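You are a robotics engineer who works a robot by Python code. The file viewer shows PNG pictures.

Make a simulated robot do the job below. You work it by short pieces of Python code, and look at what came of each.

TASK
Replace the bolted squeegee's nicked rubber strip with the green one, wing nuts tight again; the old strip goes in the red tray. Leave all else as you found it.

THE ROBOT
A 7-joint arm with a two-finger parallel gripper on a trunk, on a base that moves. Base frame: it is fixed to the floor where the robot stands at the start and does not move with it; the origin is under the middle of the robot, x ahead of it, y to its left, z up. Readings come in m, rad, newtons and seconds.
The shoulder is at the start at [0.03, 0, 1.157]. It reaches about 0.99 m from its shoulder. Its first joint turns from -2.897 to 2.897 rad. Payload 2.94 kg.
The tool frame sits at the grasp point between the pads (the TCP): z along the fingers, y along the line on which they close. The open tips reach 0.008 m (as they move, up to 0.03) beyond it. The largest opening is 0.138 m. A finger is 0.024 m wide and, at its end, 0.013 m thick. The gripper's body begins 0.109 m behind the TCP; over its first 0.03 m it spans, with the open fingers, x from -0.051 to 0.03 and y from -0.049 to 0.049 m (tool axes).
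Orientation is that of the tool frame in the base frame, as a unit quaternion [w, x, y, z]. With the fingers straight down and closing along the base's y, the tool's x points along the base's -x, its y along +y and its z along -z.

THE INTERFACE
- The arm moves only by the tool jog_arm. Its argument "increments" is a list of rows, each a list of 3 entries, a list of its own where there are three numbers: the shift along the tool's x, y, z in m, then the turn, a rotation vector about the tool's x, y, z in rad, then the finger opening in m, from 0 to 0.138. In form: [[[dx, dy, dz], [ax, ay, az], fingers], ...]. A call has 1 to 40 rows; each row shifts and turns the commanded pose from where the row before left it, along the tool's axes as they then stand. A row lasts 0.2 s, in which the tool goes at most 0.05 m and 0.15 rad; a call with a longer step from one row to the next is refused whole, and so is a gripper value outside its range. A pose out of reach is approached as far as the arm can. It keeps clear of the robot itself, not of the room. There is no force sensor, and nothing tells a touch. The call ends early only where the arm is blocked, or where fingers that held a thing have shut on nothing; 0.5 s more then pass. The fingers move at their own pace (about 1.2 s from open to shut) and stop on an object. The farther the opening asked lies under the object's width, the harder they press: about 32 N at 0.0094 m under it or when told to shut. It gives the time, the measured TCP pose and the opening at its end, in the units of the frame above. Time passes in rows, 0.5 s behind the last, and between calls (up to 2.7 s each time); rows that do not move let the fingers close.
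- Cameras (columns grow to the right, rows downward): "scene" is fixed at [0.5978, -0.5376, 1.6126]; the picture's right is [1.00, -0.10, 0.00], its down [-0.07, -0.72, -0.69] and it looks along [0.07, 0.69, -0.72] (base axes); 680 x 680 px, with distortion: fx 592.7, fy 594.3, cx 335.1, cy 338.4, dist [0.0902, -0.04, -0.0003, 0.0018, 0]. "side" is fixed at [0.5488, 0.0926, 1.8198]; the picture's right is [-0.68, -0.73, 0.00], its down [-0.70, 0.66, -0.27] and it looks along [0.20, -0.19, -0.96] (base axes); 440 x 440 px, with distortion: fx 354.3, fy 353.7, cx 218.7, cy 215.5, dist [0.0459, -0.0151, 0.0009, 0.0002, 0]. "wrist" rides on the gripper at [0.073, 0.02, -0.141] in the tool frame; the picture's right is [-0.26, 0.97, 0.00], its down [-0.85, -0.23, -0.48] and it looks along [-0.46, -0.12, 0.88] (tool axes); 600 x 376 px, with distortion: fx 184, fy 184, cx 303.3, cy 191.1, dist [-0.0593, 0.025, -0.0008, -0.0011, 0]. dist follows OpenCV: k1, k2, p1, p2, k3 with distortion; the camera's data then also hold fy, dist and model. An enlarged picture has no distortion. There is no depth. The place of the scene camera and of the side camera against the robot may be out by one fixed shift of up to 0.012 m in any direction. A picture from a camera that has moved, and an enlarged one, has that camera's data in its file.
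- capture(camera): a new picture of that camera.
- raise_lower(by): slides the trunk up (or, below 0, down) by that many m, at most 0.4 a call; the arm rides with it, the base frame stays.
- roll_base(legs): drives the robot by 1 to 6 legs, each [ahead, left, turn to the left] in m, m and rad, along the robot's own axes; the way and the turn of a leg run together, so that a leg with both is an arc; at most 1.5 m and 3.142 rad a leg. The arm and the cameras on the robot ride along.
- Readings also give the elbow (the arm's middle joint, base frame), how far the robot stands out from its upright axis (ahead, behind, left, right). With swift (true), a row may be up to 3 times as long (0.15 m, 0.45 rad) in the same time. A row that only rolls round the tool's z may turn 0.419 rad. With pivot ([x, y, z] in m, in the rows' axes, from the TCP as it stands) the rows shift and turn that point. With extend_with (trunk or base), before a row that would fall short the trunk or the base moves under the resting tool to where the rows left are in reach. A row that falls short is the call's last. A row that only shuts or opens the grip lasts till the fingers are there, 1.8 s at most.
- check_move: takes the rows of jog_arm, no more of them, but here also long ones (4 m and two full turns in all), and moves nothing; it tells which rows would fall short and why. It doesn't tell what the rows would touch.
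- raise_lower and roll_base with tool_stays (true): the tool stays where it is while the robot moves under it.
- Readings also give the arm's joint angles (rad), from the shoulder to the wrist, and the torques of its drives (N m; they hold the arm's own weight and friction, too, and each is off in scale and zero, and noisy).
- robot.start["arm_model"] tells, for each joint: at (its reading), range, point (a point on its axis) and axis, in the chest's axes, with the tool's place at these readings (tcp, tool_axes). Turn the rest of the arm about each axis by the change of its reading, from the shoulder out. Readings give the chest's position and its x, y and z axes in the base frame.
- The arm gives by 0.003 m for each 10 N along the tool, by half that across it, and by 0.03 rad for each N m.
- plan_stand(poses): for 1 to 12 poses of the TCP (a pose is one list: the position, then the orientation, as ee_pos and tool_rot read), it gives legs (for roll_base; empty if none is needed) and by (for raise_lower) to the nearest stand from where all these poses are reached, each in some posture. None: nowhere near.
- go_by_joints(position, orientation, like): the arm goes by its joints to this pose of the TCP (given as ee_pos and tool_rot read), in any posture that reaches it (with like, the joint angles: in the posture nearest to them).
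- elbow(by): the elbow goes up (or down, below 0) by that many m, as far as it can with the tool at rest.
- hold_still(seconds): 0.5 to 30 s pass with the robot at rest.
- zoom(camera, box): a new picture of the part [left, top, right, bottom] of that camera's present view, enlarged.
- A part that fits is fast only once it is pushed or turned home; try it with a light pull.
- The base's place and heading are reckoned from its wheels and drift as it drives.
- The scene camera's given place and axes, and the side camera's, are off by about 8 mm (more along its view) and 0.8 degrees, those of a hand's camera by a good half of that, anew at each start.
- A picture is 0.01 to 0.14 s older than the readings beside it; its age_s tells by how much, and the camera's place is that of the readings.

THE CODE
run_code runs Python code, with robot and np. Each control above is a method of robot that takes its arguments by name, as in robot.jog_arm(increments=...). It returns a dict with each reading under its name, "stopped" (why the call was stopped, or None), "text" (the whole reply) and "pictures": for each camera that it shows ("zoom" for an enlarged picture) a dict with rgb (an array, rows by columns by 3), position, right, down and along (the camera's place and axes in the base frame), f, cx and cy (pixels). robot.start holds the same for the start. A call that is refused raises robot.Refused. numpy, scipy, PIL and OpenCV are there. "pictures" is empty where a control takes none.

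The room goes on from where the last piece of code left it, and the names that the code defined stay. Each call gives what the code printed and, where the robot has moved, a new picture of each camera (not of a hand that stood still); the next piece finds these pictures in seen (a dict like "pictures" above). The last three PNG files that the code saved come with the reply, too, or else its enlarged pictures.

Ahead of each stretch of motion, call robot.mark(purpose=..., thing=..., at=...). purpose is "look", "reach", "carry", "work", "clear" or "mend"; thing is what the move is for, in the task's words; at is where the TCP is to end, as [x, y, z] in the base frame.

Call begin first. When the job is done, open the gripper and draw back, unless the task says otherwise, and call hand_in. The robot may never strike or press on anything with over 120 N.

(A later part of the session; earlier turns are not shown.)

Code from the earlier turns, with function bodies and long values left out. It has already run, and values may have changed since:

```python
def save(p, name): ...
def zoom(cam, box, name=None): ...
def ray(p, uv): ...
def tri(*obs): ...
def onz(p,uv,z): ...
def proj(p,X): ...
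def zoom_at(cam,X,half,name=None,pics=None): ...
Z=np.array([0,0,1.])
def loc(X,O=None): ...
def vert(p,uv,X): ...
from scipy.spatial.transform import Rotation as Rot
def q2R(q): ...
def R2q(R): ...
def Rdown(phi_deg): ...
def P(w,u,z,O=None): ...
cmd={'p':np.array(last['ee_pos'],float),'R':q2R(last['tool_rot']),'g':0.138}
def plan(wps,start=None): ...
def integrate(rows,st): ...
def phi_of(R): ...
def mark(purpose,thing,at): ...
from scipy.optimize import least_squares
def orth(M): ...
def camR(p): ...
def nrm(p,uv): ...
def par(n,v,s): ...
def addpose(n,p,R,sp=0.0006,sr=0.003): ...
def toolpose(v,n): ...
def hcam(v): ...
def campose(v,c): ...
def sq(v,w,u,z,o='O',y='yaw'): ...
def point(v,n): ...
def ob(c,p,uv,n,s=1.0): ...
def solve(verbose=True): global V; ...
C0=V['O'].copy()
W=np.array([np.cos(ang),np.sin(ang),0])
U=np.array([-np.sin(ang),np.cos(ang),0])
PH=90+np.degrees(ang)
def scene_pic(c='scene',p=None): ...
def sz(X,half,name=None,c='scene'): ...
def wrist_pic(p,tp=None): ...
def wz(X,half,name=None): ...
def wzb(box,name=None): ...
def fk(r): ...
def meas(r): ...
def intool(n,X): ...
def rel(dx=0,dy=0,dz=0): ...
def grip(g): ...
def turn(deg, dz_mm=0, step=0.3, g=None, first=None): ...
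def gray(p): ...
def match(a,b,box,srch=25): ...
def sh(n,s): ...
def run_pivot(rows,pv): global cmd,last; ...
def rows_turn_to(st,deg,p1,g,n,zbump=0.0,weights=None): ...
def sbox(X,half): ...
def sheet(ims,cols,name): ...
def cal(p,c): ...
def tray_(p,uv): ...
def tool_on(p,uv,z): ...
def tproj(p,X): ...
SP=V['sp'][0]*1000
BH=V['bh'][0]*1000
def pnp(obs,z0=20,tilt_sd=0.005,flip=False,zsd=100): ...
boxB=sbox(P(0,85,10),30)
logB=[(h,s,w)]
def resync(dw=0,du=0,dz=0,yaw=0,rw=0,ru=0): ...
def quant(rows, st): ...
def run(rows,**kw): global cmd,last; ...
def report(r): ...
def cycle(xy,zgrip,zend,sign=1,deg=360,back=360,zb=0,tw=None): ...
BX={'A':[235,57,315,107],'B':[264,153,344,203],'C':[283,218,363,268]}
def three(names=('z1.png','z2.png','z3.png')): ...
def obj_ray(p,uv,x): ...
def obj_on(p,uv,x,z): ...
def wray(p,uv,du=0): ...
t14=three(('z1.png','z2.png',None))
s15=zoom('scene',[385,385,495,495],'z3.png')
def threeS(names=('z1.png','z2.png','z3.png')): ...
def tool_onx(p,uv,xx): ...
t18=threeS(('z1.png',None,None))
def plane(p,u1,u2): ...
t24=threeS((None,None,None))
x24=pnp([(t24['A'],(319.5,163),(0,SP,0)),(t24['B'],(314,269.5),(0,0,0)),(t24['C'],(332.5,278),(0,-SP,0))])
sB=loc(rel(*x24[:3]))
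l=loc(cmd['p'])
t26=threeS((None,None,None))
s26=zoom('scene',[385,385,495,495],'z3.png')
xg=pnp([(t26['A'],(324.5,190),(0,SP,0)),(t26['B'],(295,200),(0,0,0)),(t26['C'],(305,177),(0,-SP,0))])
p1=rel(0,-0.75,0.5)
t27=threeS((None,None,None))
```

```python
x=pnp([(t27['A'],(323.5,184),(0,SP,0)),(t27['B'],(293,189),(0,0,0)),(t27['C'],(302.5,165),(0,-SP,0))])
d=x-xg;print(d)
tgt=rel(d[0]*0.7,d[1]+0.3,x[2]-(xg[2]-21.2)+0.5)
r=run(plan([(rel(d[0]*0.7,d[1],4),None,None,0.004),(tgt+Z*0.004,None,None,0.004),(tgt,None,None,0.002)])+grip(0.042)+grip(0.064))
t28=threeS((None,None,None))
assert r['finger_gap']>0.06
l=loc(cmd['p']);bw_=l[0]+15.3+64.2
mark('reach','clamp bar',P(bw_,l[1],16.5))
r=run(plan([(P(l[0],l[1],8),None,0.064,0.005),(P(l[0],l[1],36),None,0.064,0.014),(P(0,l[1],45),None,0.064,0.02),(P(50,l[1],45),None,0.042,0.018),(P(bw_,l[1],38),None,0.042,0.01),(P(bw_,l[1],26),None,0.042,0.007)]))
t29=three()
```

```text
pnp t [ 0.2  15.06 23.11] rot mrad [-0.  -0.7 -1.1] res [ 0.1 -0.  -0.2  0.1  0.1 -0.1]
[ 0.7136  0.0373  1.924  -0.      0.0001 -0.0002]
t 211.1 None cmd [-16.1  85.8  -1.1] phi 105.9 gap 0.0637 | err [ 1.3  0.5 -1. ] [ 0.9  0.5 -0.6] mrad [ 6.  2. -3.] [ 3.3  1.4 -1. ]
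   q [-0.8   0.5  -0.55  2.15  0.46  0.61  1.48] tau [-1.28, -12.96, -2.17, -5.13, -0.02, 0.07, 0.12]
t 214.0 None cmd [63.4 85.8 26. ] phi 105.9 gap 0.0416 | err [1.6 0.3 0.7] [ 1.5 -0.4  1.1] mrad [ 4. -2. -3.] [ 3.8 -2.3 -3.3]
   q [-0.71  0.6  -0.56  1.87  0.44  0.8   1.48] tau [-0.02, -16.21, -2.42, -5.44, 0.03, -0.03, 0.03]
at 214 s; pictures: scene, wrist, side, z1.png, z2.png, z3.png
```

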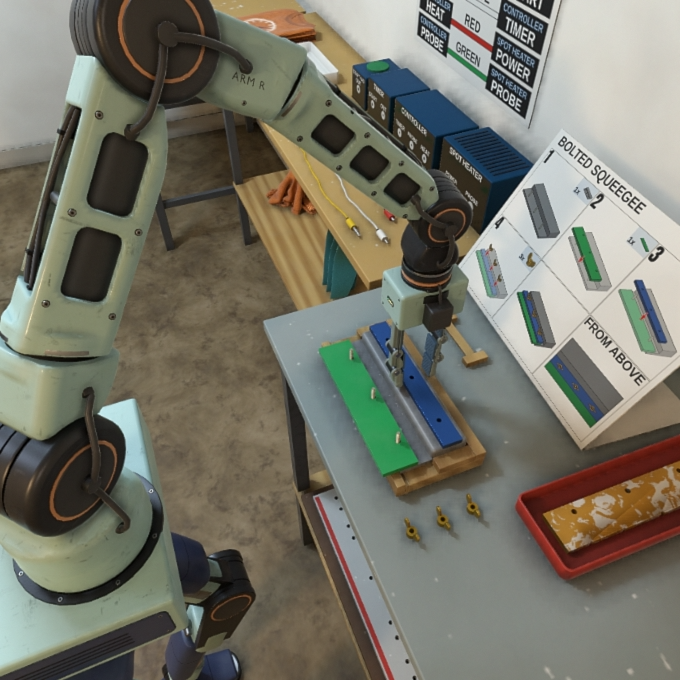

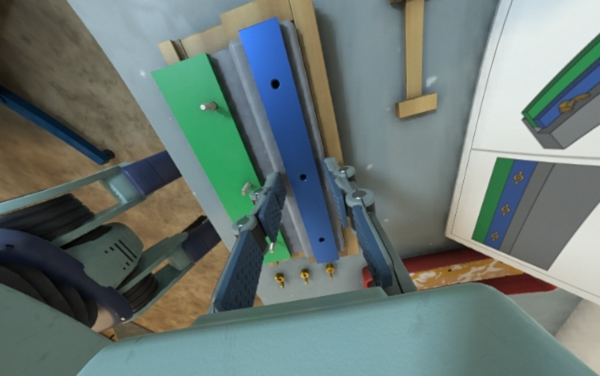

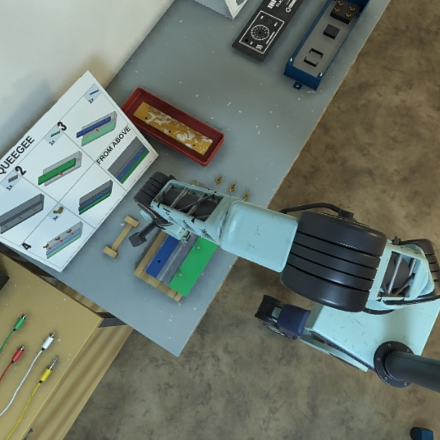

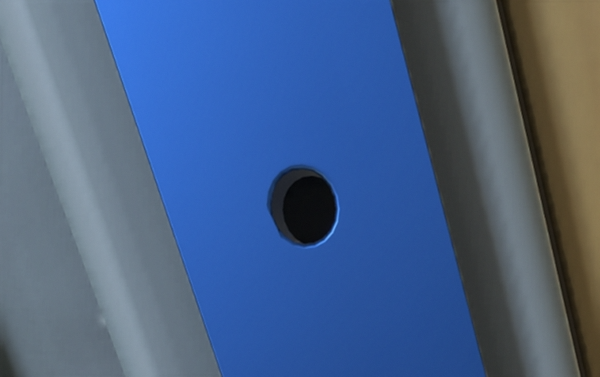

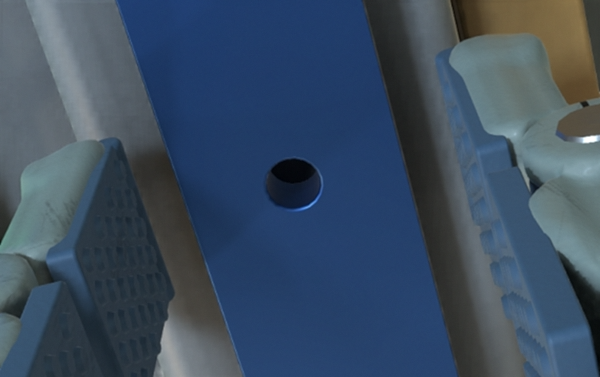

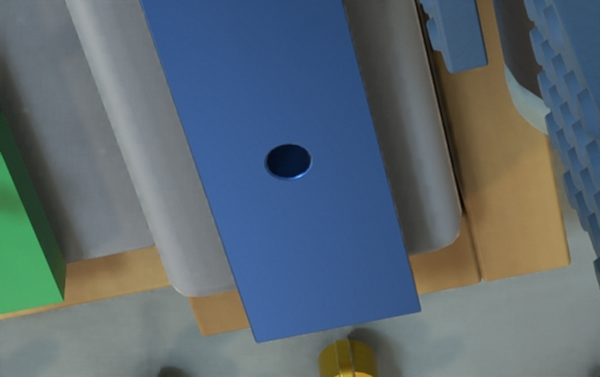

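```python
x=pnp([(t29['A'],(303,206),(0,SP,0)),(t29['B'],(294,185),(0,0,0)),(t29['C'],(288.5,162.5),(0,-SP,0))])
assert abs(x[0])<4 and abs(x[1])<4 and abs(x[2]-32)<4
tgt=rel(x[0],x[1],x[2]-22.1)
r=run(plan([(tgt,cmd['R']@Rot.from_rotvec([0,0,x[5]]).as_matrix(),0.042,0.004)])+grip(0.042)+grip(0.018))
assert 0.027<r['finger_gap']<0.032
l=loc(cmd['p']);hb=(-0.9,85.4)
mark('carry','clamp bar',P(*hb,8))
r=run(plan([(cmd['p']+Z*0.008,None,None,0.004),(P(l[0]-6,l[1],38),None,None,0.009),(P(6,hb[1],40),Rdown(PH),None,0.016),(P(*hb,36),None,None,0.005),(P(*hb,32),None,None,0.003)]))
t30=three((None,None,None));t30['top']=wzb([215,0,335,75]);t30['end']=wzb([350,200,450,263])
sheet([t30[k]['rgb'] for k in ('A','B','C','top')],2,'z1.png');sheet([t14[k]['rgb'] for k in ('A','B','C','top')],2,'z2.png')
s30=sz(P(0,0,0),25,'z3.png')
```

```text
pnp t [-1.2  -1.19 30.08] rot mrad [ 0.  -1.3  2.1] res [ 0.1 -0.1 -0.3  0.3  0.2 -0.2]
t 215.6 None cmd [62.2 84.6 18. ] phi 105.7 gap 0.0301 | err [ 0.7 -0.  -0.7] [0.5 0.6 1.1] mrad [ 0.  0. -1.] [-1.2 -0.2 -2.2]
   q [-0.71  0.61 -0.56  1.88  0.44  0.78  1.48] tau [-0.88, -16.13, -3.1, -5.48, 0.0, -0.09, 0.14]
t 218.3 None cmd [-0.9 85.4 32. ] phi 105.7 gap 0.0301 | err [2.2 0.6 1.2] [0.4 1.5 1. ] mrad [ 0.  0. -1.] [ 1.4  0.1 -0.4]
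   q [-0.82  0.45 -0.59  2.09  0.39  0.71  1.54] tau [-0.54, -13.08, -1.76, -5.53, 0.0, -0.03, 0.08]
at 218 s; pictures: scene, wrist, side, z1.png, z2.png, z3.png
```

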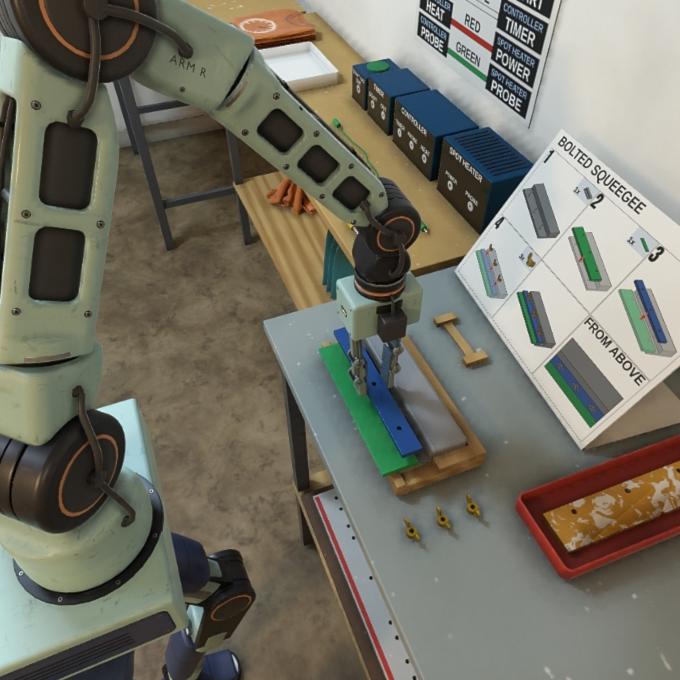

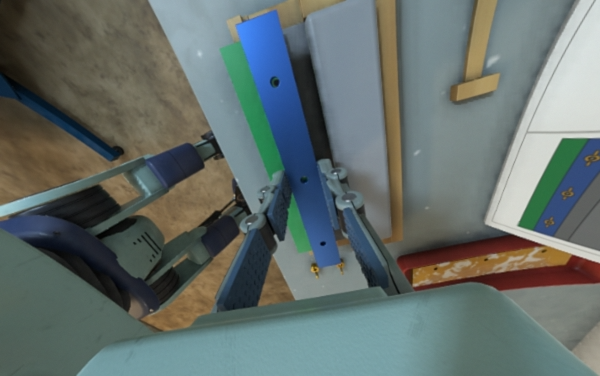

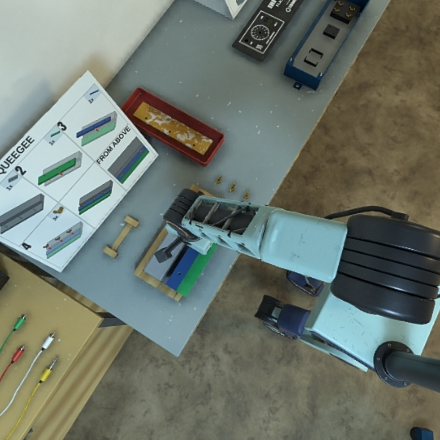

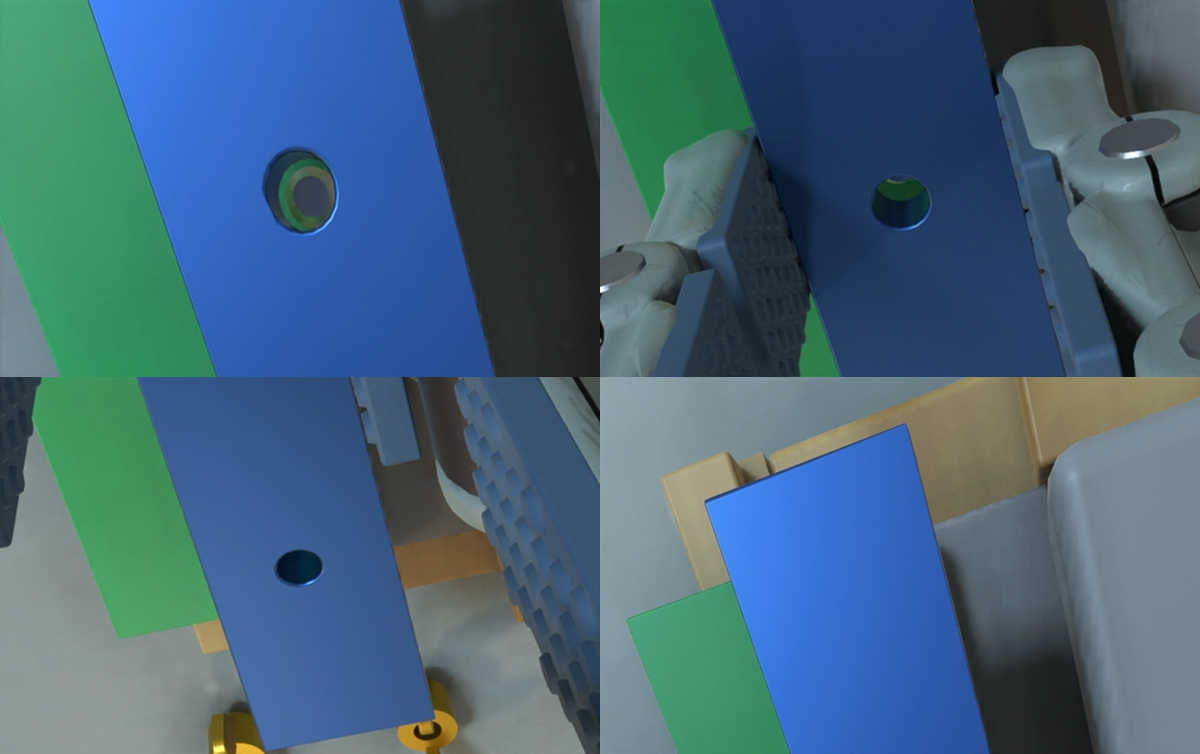

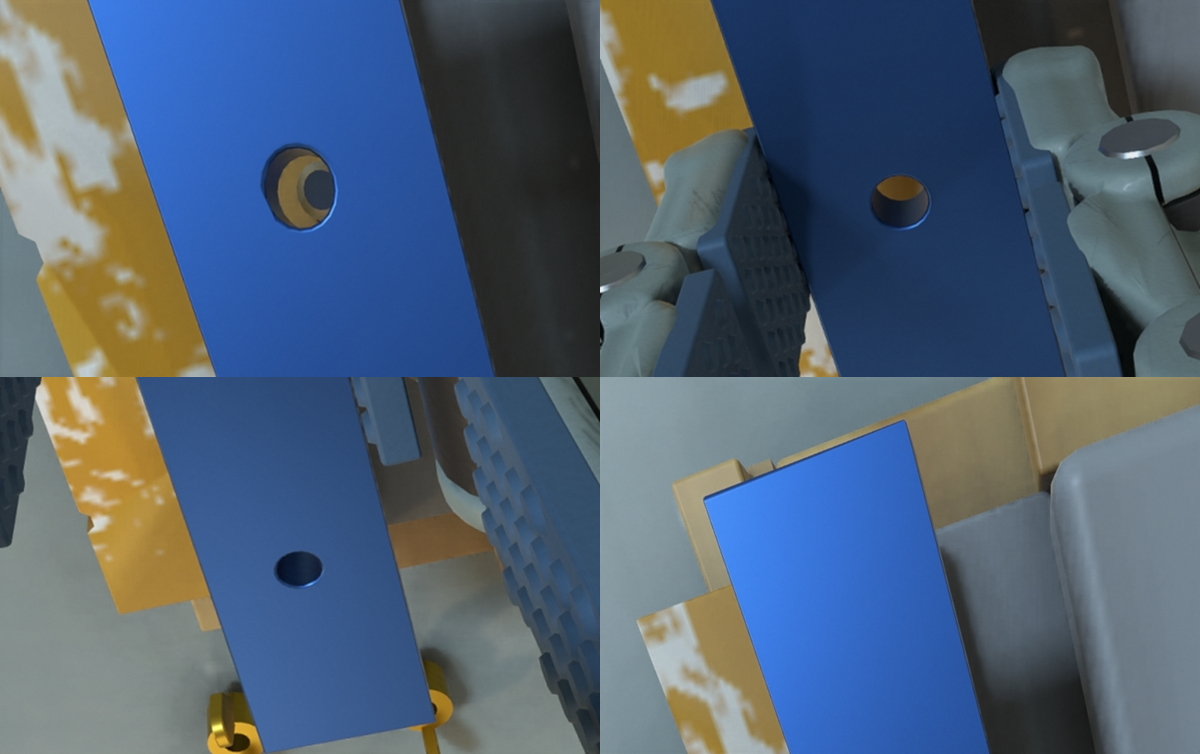

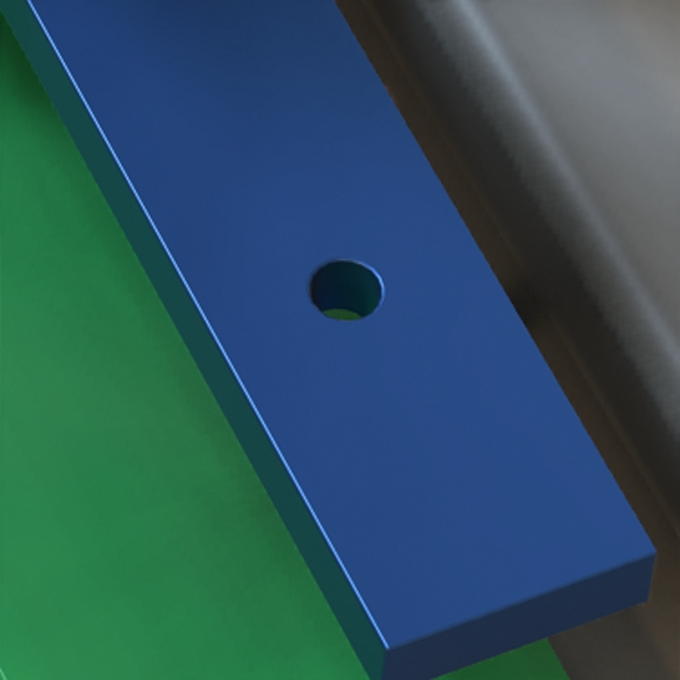

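```python
xb=pnp([(t30['A'],(301,191),(0,SP,0)),(t30['B'],(301.5,202),(0,0,0)),(t30['C'],(299,191),(0,-SP,0))])
xs=pnp([(t30['A'],(312.5,196.5),(0,SP,0)),(t30['B'],(297,165),(0,0,0)),(t30['C'],(119,262),(-42,-125.4,-21.2)),(t30['top'],(27,243),(-42,125.4,-21.2))])
d=xs-xb;print(d)
assert np.hypot(d[0],d[1])<2
p1=rel(d[0],d[1],0.5)
r=run(plan([(p1,cmd['R']@Rot.from_rotvec([0,0,d[5]]).as_matrix(),None,0.002),(p1-Z*(d[2]-2)/1000,None,None,0.002)]))
t31=three((None,None,None));sheet([t31[k]['rgb'][:,150:450] for k in 'ABC'],3,'z1.png')
```

```text
pnp t [-0.51 -0.01 22.41] rot mrad [-0.   0.   1.9] res [ 0.2 -0.1 -0.4  0.1  0.3 -0.1]
pnp t [-0.2  -0.3  34.11] rot mrad [-1.7 -5.   1.4] res [-0.2 -0.5  1.1  0.4 -0.8 -0.4 -0.3  0.6]
[ 0.3163 -0.2907 11.6942 -0.0017 -0.005  -0.0005]
t 219.8 None cmd [-1.2 85.7 21.8] phi 105.8 gap 0.0301 | err [ 1.1  0.8 -0.8] [0.7 1.7 1.1] mrad [ 0.  0. -2.] [ 0.8 -0.3 -1.8]
   q [-0.81  0.47 -0.58  2.09  0.4   0.69  1.53] tau [-1.23, -13.61, -2.22, -5.9, -0.08, 0.12, 0.19]
at 220 s; pictures: scene, wrist, side, z1.png
```

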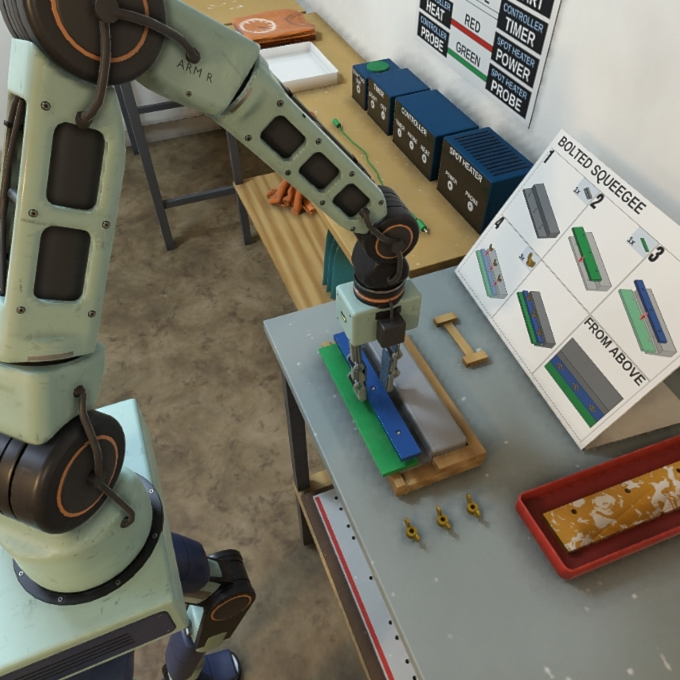

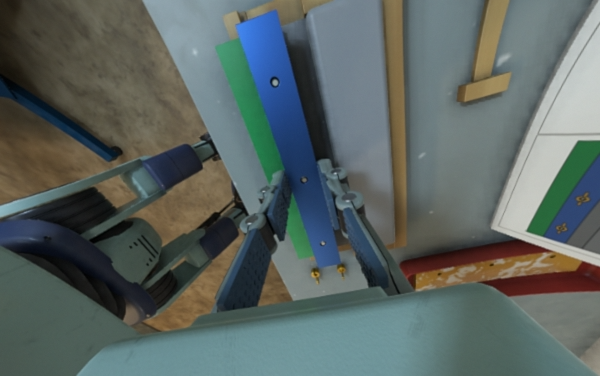

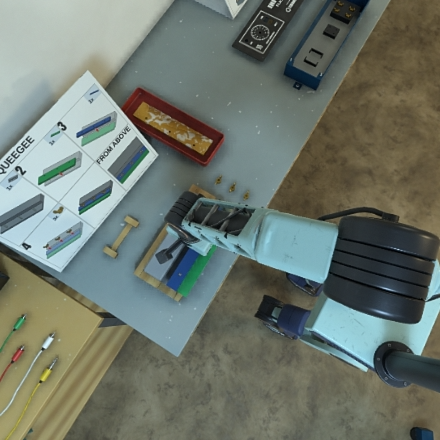

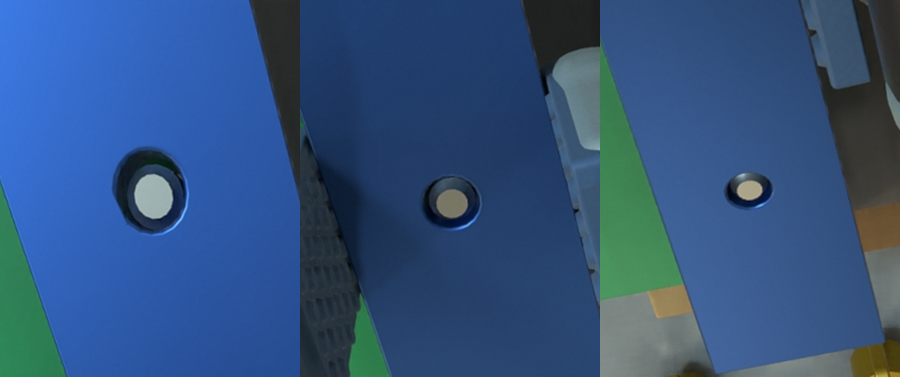

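```python
x=pnp([(t31['A'],(303.5,196.5),(0,SP,0)),(t31['B'],(302,203.5),(0,0,0)),(t31['C'],(299.5,189.5),(0,-SP,0))])
d=x-xb
tgt=rel(d[0]*0.7,d[1],d[2]+BH+0.6)
r=run(plan([(tgt+Z*0.004,None,None,0.004),(tgt,None,None,0.002)])+grip(0.018)+grip(0.038))
t32=three((None,None,None));c32=dict(cmd)
assert r['finger_gap']>0.036
l=loc(cmd['p']);pk=(55.5,-116)
mark('reach','wing nut',P(*pk,-28))
r=run(plan([(P(l[0],l[1],18),None,0.038,0.006),(P(l[0],l[1],44),None,0.038,0.014),(P(8,60,58),Rdown(PH+30),0.028,0.03,0.148),(P(50,-100,50),Rdown(PH+150),0.028,0.03,0.148),(P(*pk,10),Rdown(PH+180),0.028,0.015,0.148),(P(*pk,-19),None,0.028,0.01)]))
w33=wzb(BX['B'],'z1.png');sheet([t32[k]['rgb'][:,150:450] for k in 'ABC'],3,'z2.png');s33=zoom('scene',[305,320,485,500],'z3.png')
```

```text
pnp t [-1.01 -0.01 23.09] rot mrad [-0.   1.2  1.9] res [-0.   0.1  0.1 -0.2 -0.   0.1]
t 221.5 None cmd [-1.2 85.4  7.9] phi 105.8 gap 0.0374 | err [ 0.8 -0.1  1.2] [1.  0.2 0.7] mrad [ 1.2 -1.6 -2. ] [-1.2 -1.7 -3.4]
   q [-0.79  0.5  -0.56  2.1   0.43  0.65  1.51] tau [-0.41, -14.22, -2.12, -5.27, -0.02, 0.0, 0.06]
t 228.0 None cmd [  55.5 -116.   -19. ] phi 285.8 gap 0.0275 | err [-0.5 -0.7 -0.8] [-0.7  0.2  0.2] mrad [ 2.   4.  -1.4] [ 1.9  4.8 -2.3]
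   q [ 0.18  0.58  0.02  1.95 -0.02  0.62 -1.72] tau [-0.79, -16.84, 0.5, -4.97, -0.1, -0.03, 0.16]
at 228 s; pictures: scene, wrist, side, z1.png, z2.png, z3.png
```

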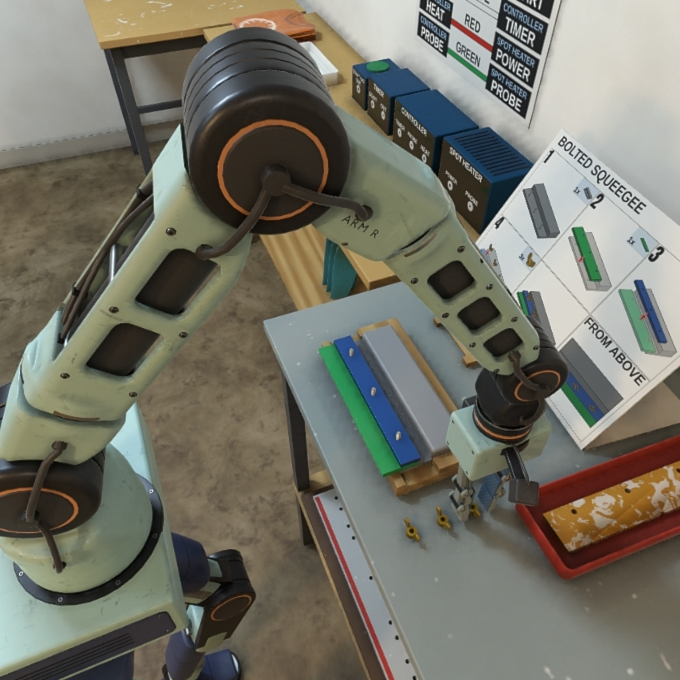

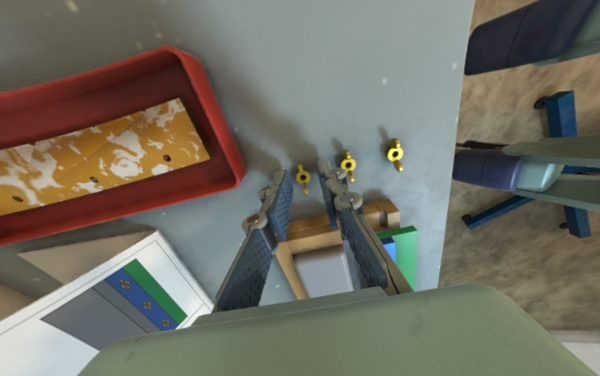

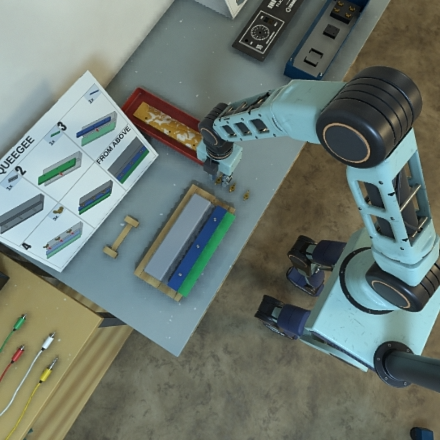

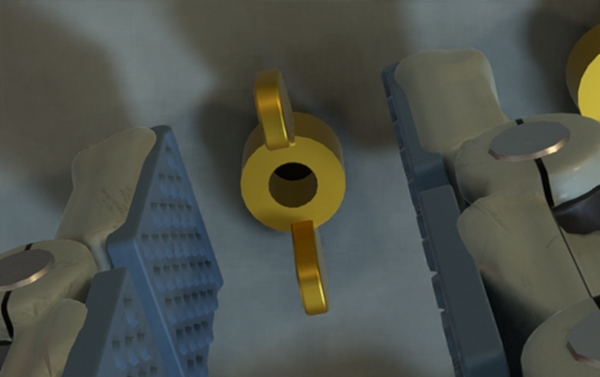

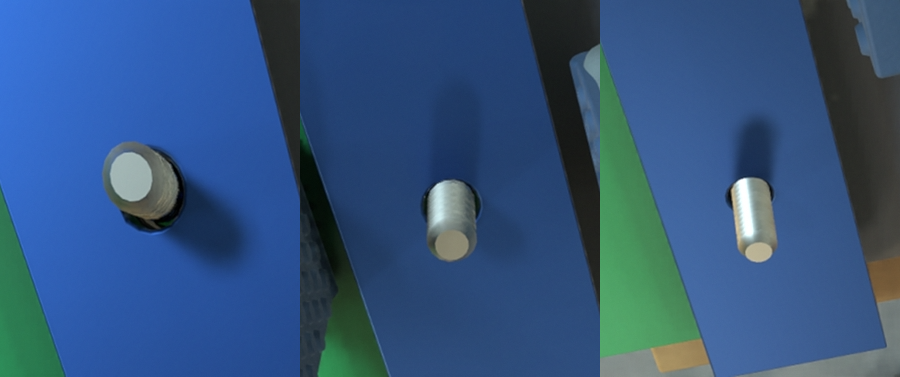

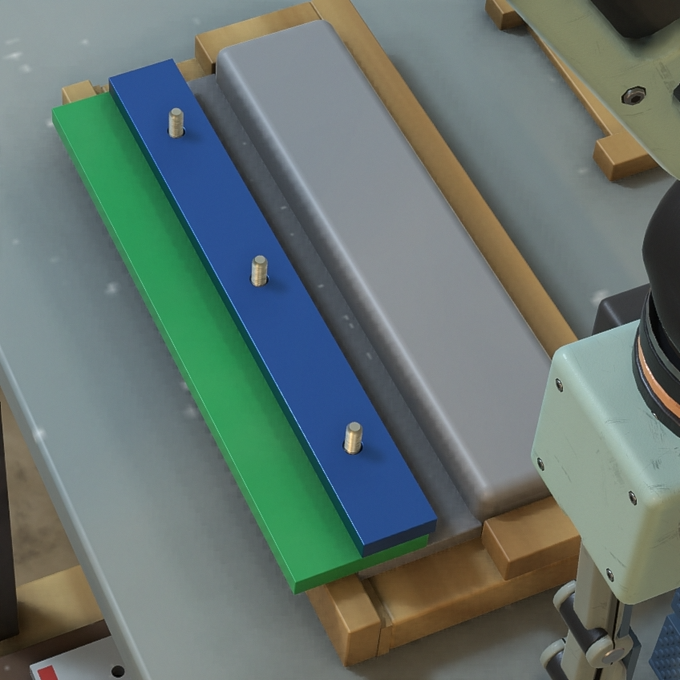

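```python
x32=pnp([(t32['A'],(281,177),(0,SP,0)),(t32['B'],(301.5,245),(0,0,0)),(t32['C'],(309,252),(0,-SP,0))])
sBc=c32['p']+c32['R']@x32[:3]/1000;print(loc(sBc))
w33b=wzb([325,130,415,186],'z1.png');s33b=zoom('scene',[395,475,495,575],'z2.png')
print(tool_on(w33,(293,185.5),30.4))
```

```text
pnp t [-0.15  0.13  9.08] rot mrad [-0.   1.2  0.6] res [-0.1  0.1  0.3 -0.2 -0.2  0.2]
[-1.  85.2 -1.2]
[-1.3375 -1.3313 30.4   ]
at 228 s; pictures: z1.png, z2.png
```

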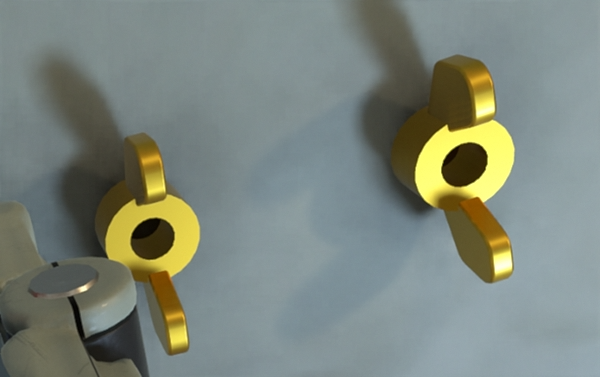

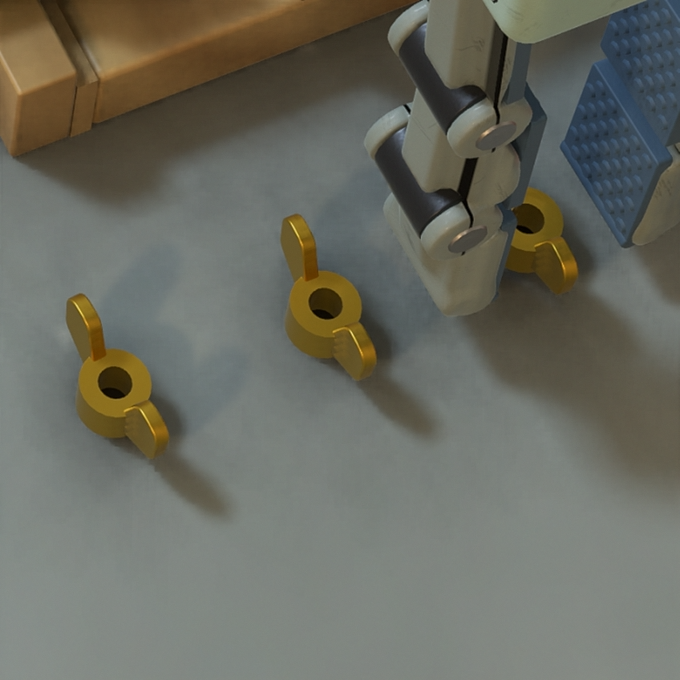

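```python
sc=cal(s33b,'scene');NP={k:loc(onz(sc,uv,C0[2]-0.0497)) for k,uv in (('A',(115,382.5)),('C',(325.5,303.5)),('B',(527,218)))};print(NP)
from scipy.optimize import brentq
D=np.linalg.norm(NP['A']-NP['B'])
zz=brentq(lambda z:np.linalg.norm(tool_on(w33,(293,185.5),z)-tool_on(w33b,(464.5,164.5),z))-D,20,45);print('hub z',zz,[tool_on(w33b,uv,zz) for uv in((464.5,164.5),(153,238.5))])
zz=np.clip(zz,29.6,31.2);n=tool_on(w33,(293,185.5),zz);print(n)
tgt=rel(n[0],n[1],zz-21.8)
r=run(plan([(tgt,None,0.028,0.0045)])+grip(0.028)+grip(0.0));pickoff=loc(cmd['p'])-NP['B'];print(pickoff)
assert 0.012<r['finger_gap']<0.015
l=loc(cmd['p']);xyB=[-0.7,85.4]
mark('carry','wing nut',P(*xyB,23))
r=run(plan([(P(l[0],l[1],-18),None,None,0.006),(P(l[0],l[1]+3,25),Rdown(PH+190),None,0.02),(P(45,-80,52),Rdown(PH+208),None,0.025),(P(2,75,52),Rdown(PH+265),None,0.028),(P(*xyB,42),Rdown(PH+270),None,0.008),(P(*xyB,34),None,None,0.004)]))
w34=wzb([284,166,324,191],'z1.png');w34a=wz(P(-0.7,171,-1.2),40,'z2.png');w34c=wz(P(-0.7,0,-1.2),40,'z3.png')
```

```text
{'A': array([ -34.7, -115.1,  -49.7]), 'C': array([  11. , -115.9,  -49.7]), 'B': array([  57.2, -114.8,  -49.7])}
hub z 30.842339681868186 [array([-1.3855, 90.5171, 30.8423]), array([-0.5709, 44.8851, 30.8423])]
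[-1.5231 -1.3833 30.8423]
t 229.5 None cmd [  56.9 -114.5  -28. ] phi 285.8 gap 0.014 | err [ 0.5  0.8 -0.8] [0.8 1.3 1. ] mrad [ 2.   4.  -1.4] [ 1.2  2.9 -0.8]
   q [ 0.18  0.6   0.02  1.94 -0.02  0.6  -1.71] tau [-1.04, -16.9, 0.35, -4.55, -0.11, 0.04, 0.14]
[-0.3  0.3 21.7]
t 233.8 None cmd [-0.7 85.4 34. ] phi 15.8 gap 0.014 | err [ 1.9  0.8 -0.5] [0.5 1.6 0. ] mrad [ 2.3  1.7 -2.6] [ 3.8  3.4 -2.9]
   q [ 0.06  0.42  0.44  2.08 -0.27  0.7  -2.59] tau [-1.3, -14.4, 1.27, -5.28, -0.12, 0.04, 0.2]
at 234 s; pictures: scene, wrist, side, z1.png, z2.png, z3.png
```

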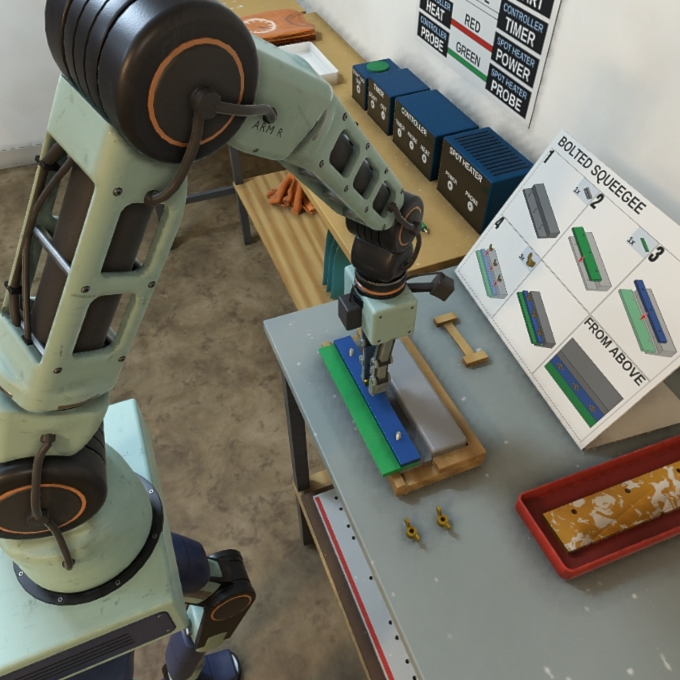

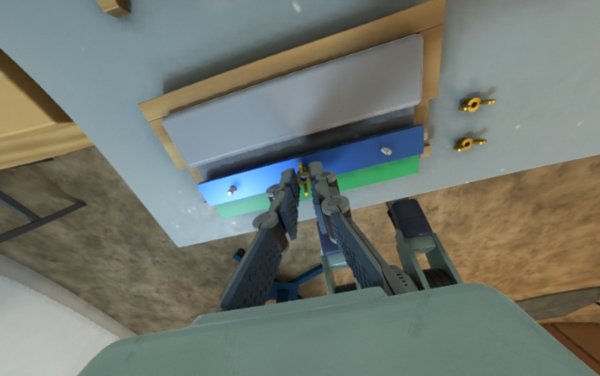

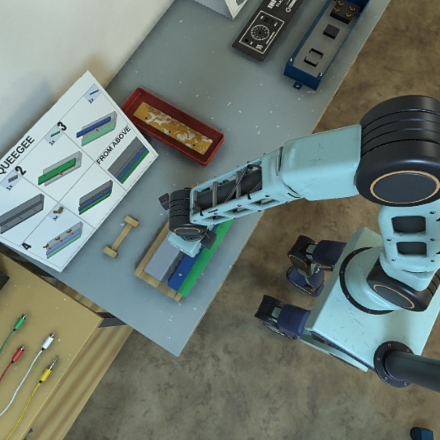

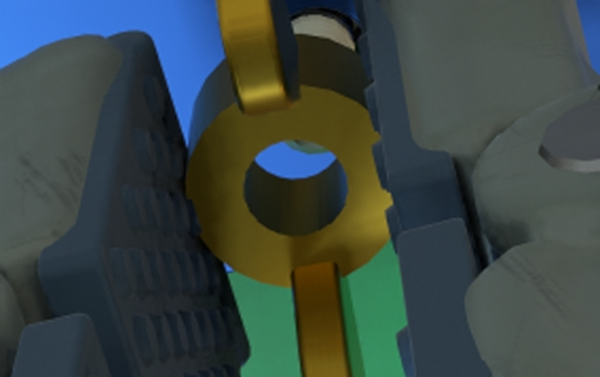

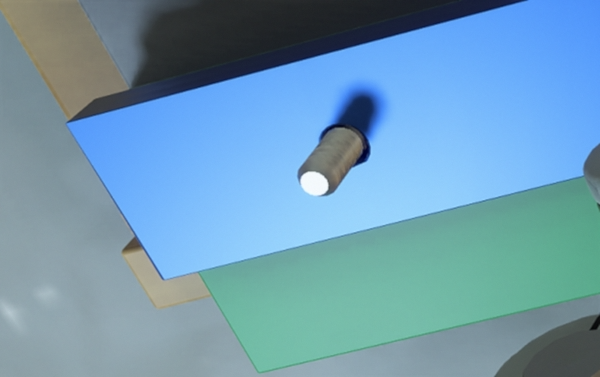

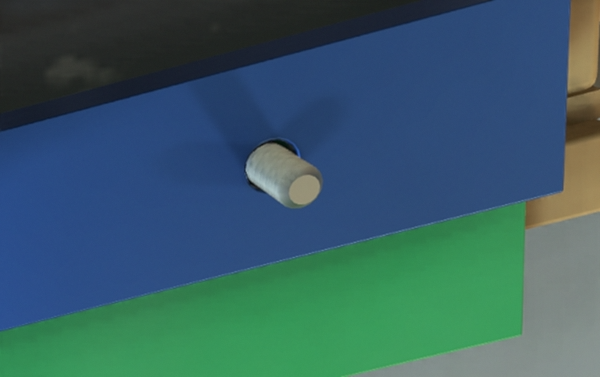

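```python
def pnp2(obs,tilt_sd=0.003):
    M=cmd['R'].T@np.stack([W,U,Z],1)
    def f(x):
        R=Rot.from_rotvec(x[3:]).as_matrix()@M
        return np.concatenate([tproj(p,x[:3]+R@np.array(X))-uv for p,uv,X in obs]+[x[3:5]/tilt_sd])
    s=least_squares(f,[0,0,30,0,0,0],x_scale=[1,1,1,.01,.01,.01]);print('pnp t',np.round(s.x[:3],2),'rot mrad',np.round(s.x[3:]*1000,1),'res',np.round(s.fun[:-2],1));return s.x
x=pnp2([(w34a,(314,183),(0,SP,0)),(w34c,(304.5,190),(0,-SP,0))])
n=tool_on(w34,(296,187),21.8);print('nut',n,'bottom hole centre px',tproj(w34,n+[0,0,9.8]),'stud px',tproj(w34,x[:3]),'stud base px',tproj(w34,x[:3]+[0,0,BH]))
d=x[:3]-n;print(d)
assert np.hypot(d[0],d[1])<2.5
p1=rel(d[0],d[1],0.8)
# hub top 3.0 mm above the stud top = 5.7 mm over its seat
r=run(plan([(p1,None,None,0.001),(p1-Z*(d[2]-0.8-3.5)/1000,None,None,0.0016)]))
w35=wzb([284,166,324,191],'z1.png');s35=zoom('scene',boxB,'z3.png')
```

```text
pnp t [-0.08  1.14 35.17] rot mrad [0.  0.  2.5] res [ 0. -0.  0. -0.]
nut [ 1.2802  0.0221 21.8   ] bottom hole centre px [295.7534 127.8483] stud px [316.7191 121.4333] stud base px [315.2675  54.7863]
[-1.3589  1.1178 13.3714]
t 235.6 None cmd [-2.1 84.3 24.1] phi 15.8 gap 0.014 | err [ 0.6  1.5 -0.6] [0.7 0.6 0.8] mrad [ 2.3  1.7 -2.6] [ 3.2  1.9 -4.4]
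   q [ 0.06  0.44  0.43  2.09 -0.28  0.67 -2.58] tau [-1.07, -13.77, 1.47, -4.81, -0.22, 0.14, 0.18]
at 236 s; pictures: scene, wrist, side, z1.png, z3.png
```

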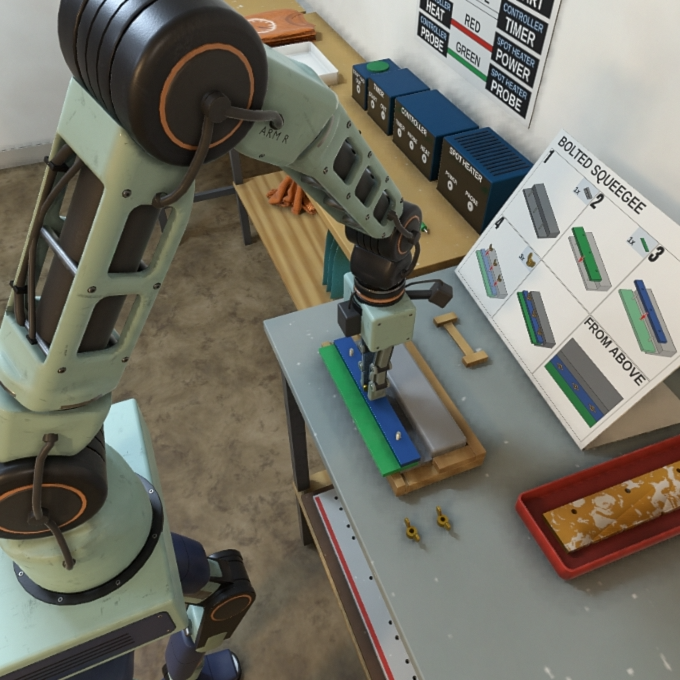

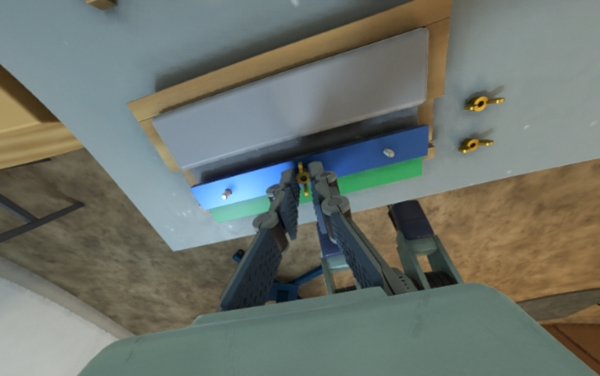

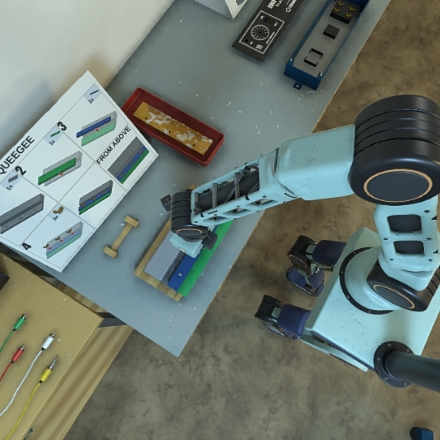

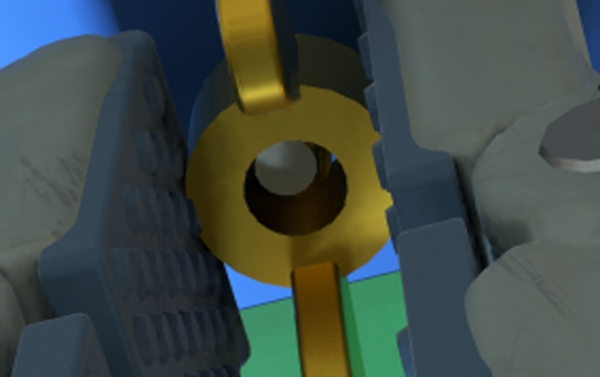

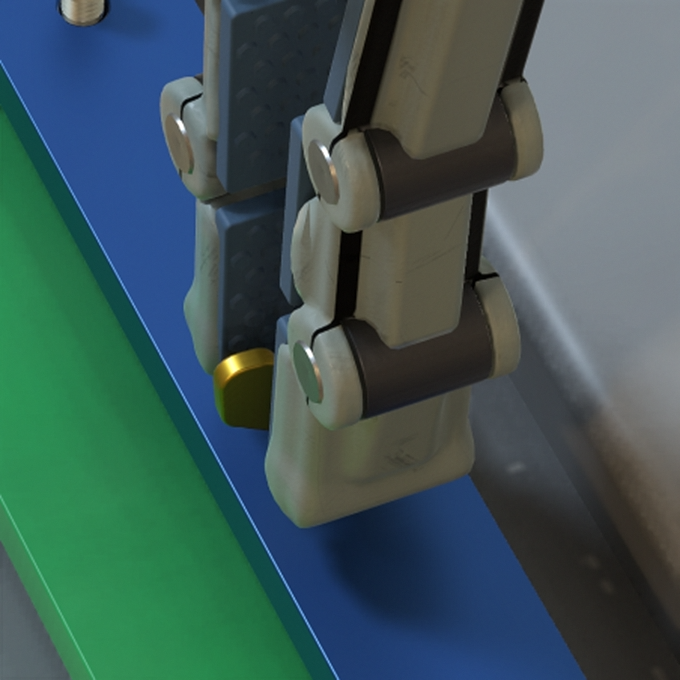

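```python
def rows_about(st,deg,pv,dz,g,weights):
    a=np.radians(deg);wts=np.array(weights,float);s=np.concatenate([[0],np.cumsum(wts)/wts.sum()]);pv=np.array([pv[0],pv[1],0])/1000
    c=st['p']+st['R']@pv;Rs=[st['R']@Rot.from_rotvec([0,0,-a*t]).as_matrix() for t in s];ps=[c+Z*dz/1000*t-R@pv for t,R in zip(s,Rs)]
    return [[[float(v) for v in Rs[i].T@(ps[i+1]-ps[i])],[0,0,float(-a*(s[i+1]-s[i]))],g] for i in range(len(wts))]
mark('work','wing nut',P(-1,84.8,18))
rows=plan([(rel(0,-0.5,2.4),None,0.0,0.001)]);st=integrate(rows,cmd)
rows+=rows_about(st,-360,(1.1,0),-1.1,0.0,[.3,.5,.7]+[1]*16+[.8,.5])
r=run(rows)
w36=wzb([284,166,324,191],'z1.png');s36=zoom('scene',boxB,'z3.png')
print(match(s35,s36,(208,342,268,432)),match(s35,s36,(490,450,620,600)))
for hh,ss,ww in logB: print(hh,match(s36,ss,(208,352,268,442),40),match(s36,ss,(490,450,620,600)))
```

```text
t 240.8 None cmd [-2.1 84.8 20.6] phi 15.8 gap 0.014 | err [0.6 0.5 0.3] [0.3 0.  0.7] mrad [ 2.5  3.7 -0.9] [ 3.5  3.4 -2.1]
   q [-1.16  0.69 -1.05  2.09  0.82  0.86  2.74] tau [-0.63, -13.42, -5.11, -4.42, 0.09, -0.32, 0.09]
[ 0.57 13.58  0.99] [-0.15  1.08  0.99]
0.8 [6.7  8.6  0.98] [ 5.9  -5.94  0.99]
1.8800000000000001 [7.   2.12 0.99] [ 6.93 -5.35  0.99]
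2.96 [ 6.21 -3.13  0.98] [ 6.07 -6.31  0.99]
4.04 [ 5.69 -9.07  0.99] [ 5.99 -5.37  0.98]
5.12 [  6.21 -17.01   0.98] [ 5.12 -5.88  0.97]
at 241 s; pictures: scene, wrist, side, z1.png, z3.png
```

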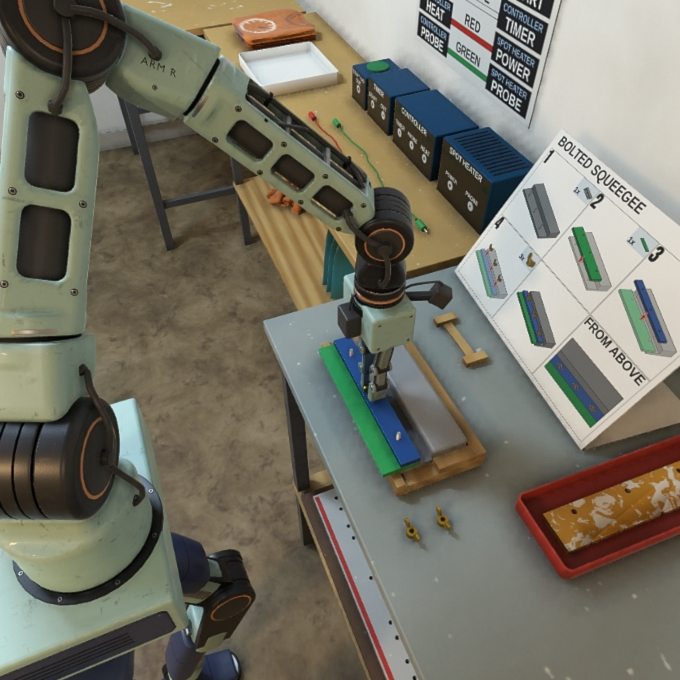

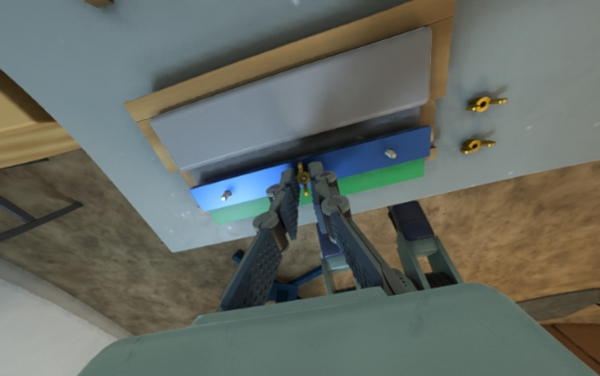

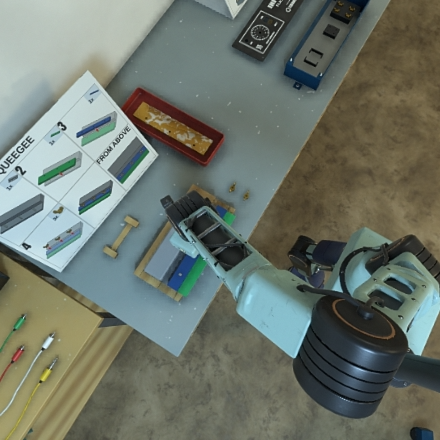

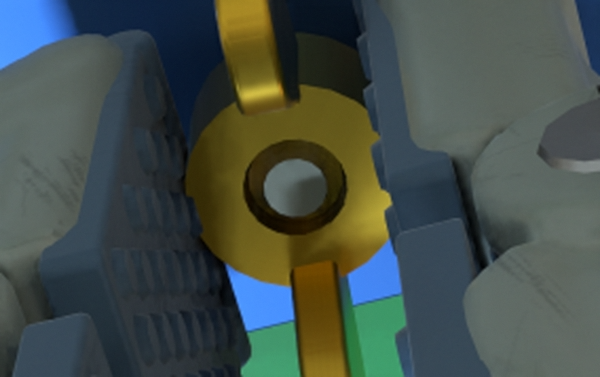

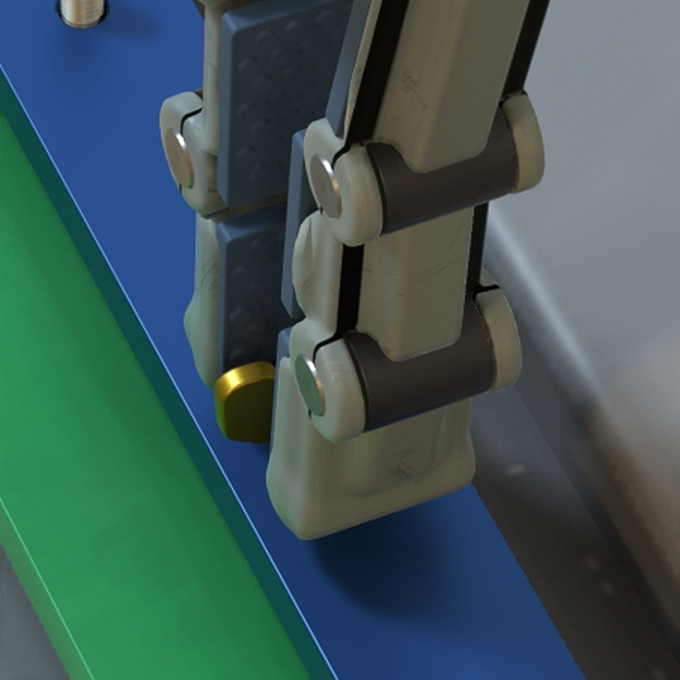

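```python
xyB=[-1.0,84.8];h=2.9;prev=s36;wb=np.array([208,355,268,445]);logB2=[(h,s36,w36)]
for k in range(2):
    r=run(cycle(xyB,18.1+h,18.1+h-1.3,sign=-1));h-=1.1
    s=zoom('scene',boxB,'z3.png');w=wzb([284,166,324,191]);logB2.append((h,s,w))
    a=match(prev,s,(490,450,620,600));b=match(prev,s,tuple(wb));rise=-(b[1]-a[1])/4.75
    print('h',h,'body',a,'wing',b,'rise %.2f'%rise)
    wb=wb+np.round([b[0],b[1],b[0],b[1]]).astype(int);prev=s
    if r['stopped'] or abs(rise+1.1)>0.45 or abs(r['finger_gap']-0.014)>0.0012: break
sheet([x[2]['rgb'][:,150:450] for x in logB2],3,'z1.png')
```

```text
t 250.2 None cmd [-1.  84.8 19.7] phi 15.8 gap 0.014 | err [ 2.2  0.6 -1.1] [ 0.3  2.  -0.3] mrad [ 5.9 -0.8 -4.8] [ 5.5 -0.3 -2.2]
   q [-1.16  0.69 -1.04  2.09  0.83  0.85  2.74] tau [-1.01, -12.7, -5.52, -5.7, 0.14, -0.65, 0.21]
h 1.7999999999999998 body [ 0.03 -5.69  0.99] wing [1.81 0.19 0.98] rise -1.24
t 259.4 None cmd [-1.  84.8 18.6] phi 15.8 gap 0.014 | err [ 1.5  0.5 -0.3] [1.  1.1 0. ] mrad [ 0.8  5.9 -8.8] [ 0.8  4.9 -7.1]
   q [-1.16  0.7  -1.05  2.09  0.83  0.86  2.75] tau [-1.8, -12.48, -4.88, -4.95, -0.06, 0.12, 0.15]
h 0.6999999999999997 body [-0.81  2.77  0.99] wing [-0.78  8.74  0.98] rise -1.26
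at 259 s; pictures: scene, wrist, side, z3.png, z1.png
```

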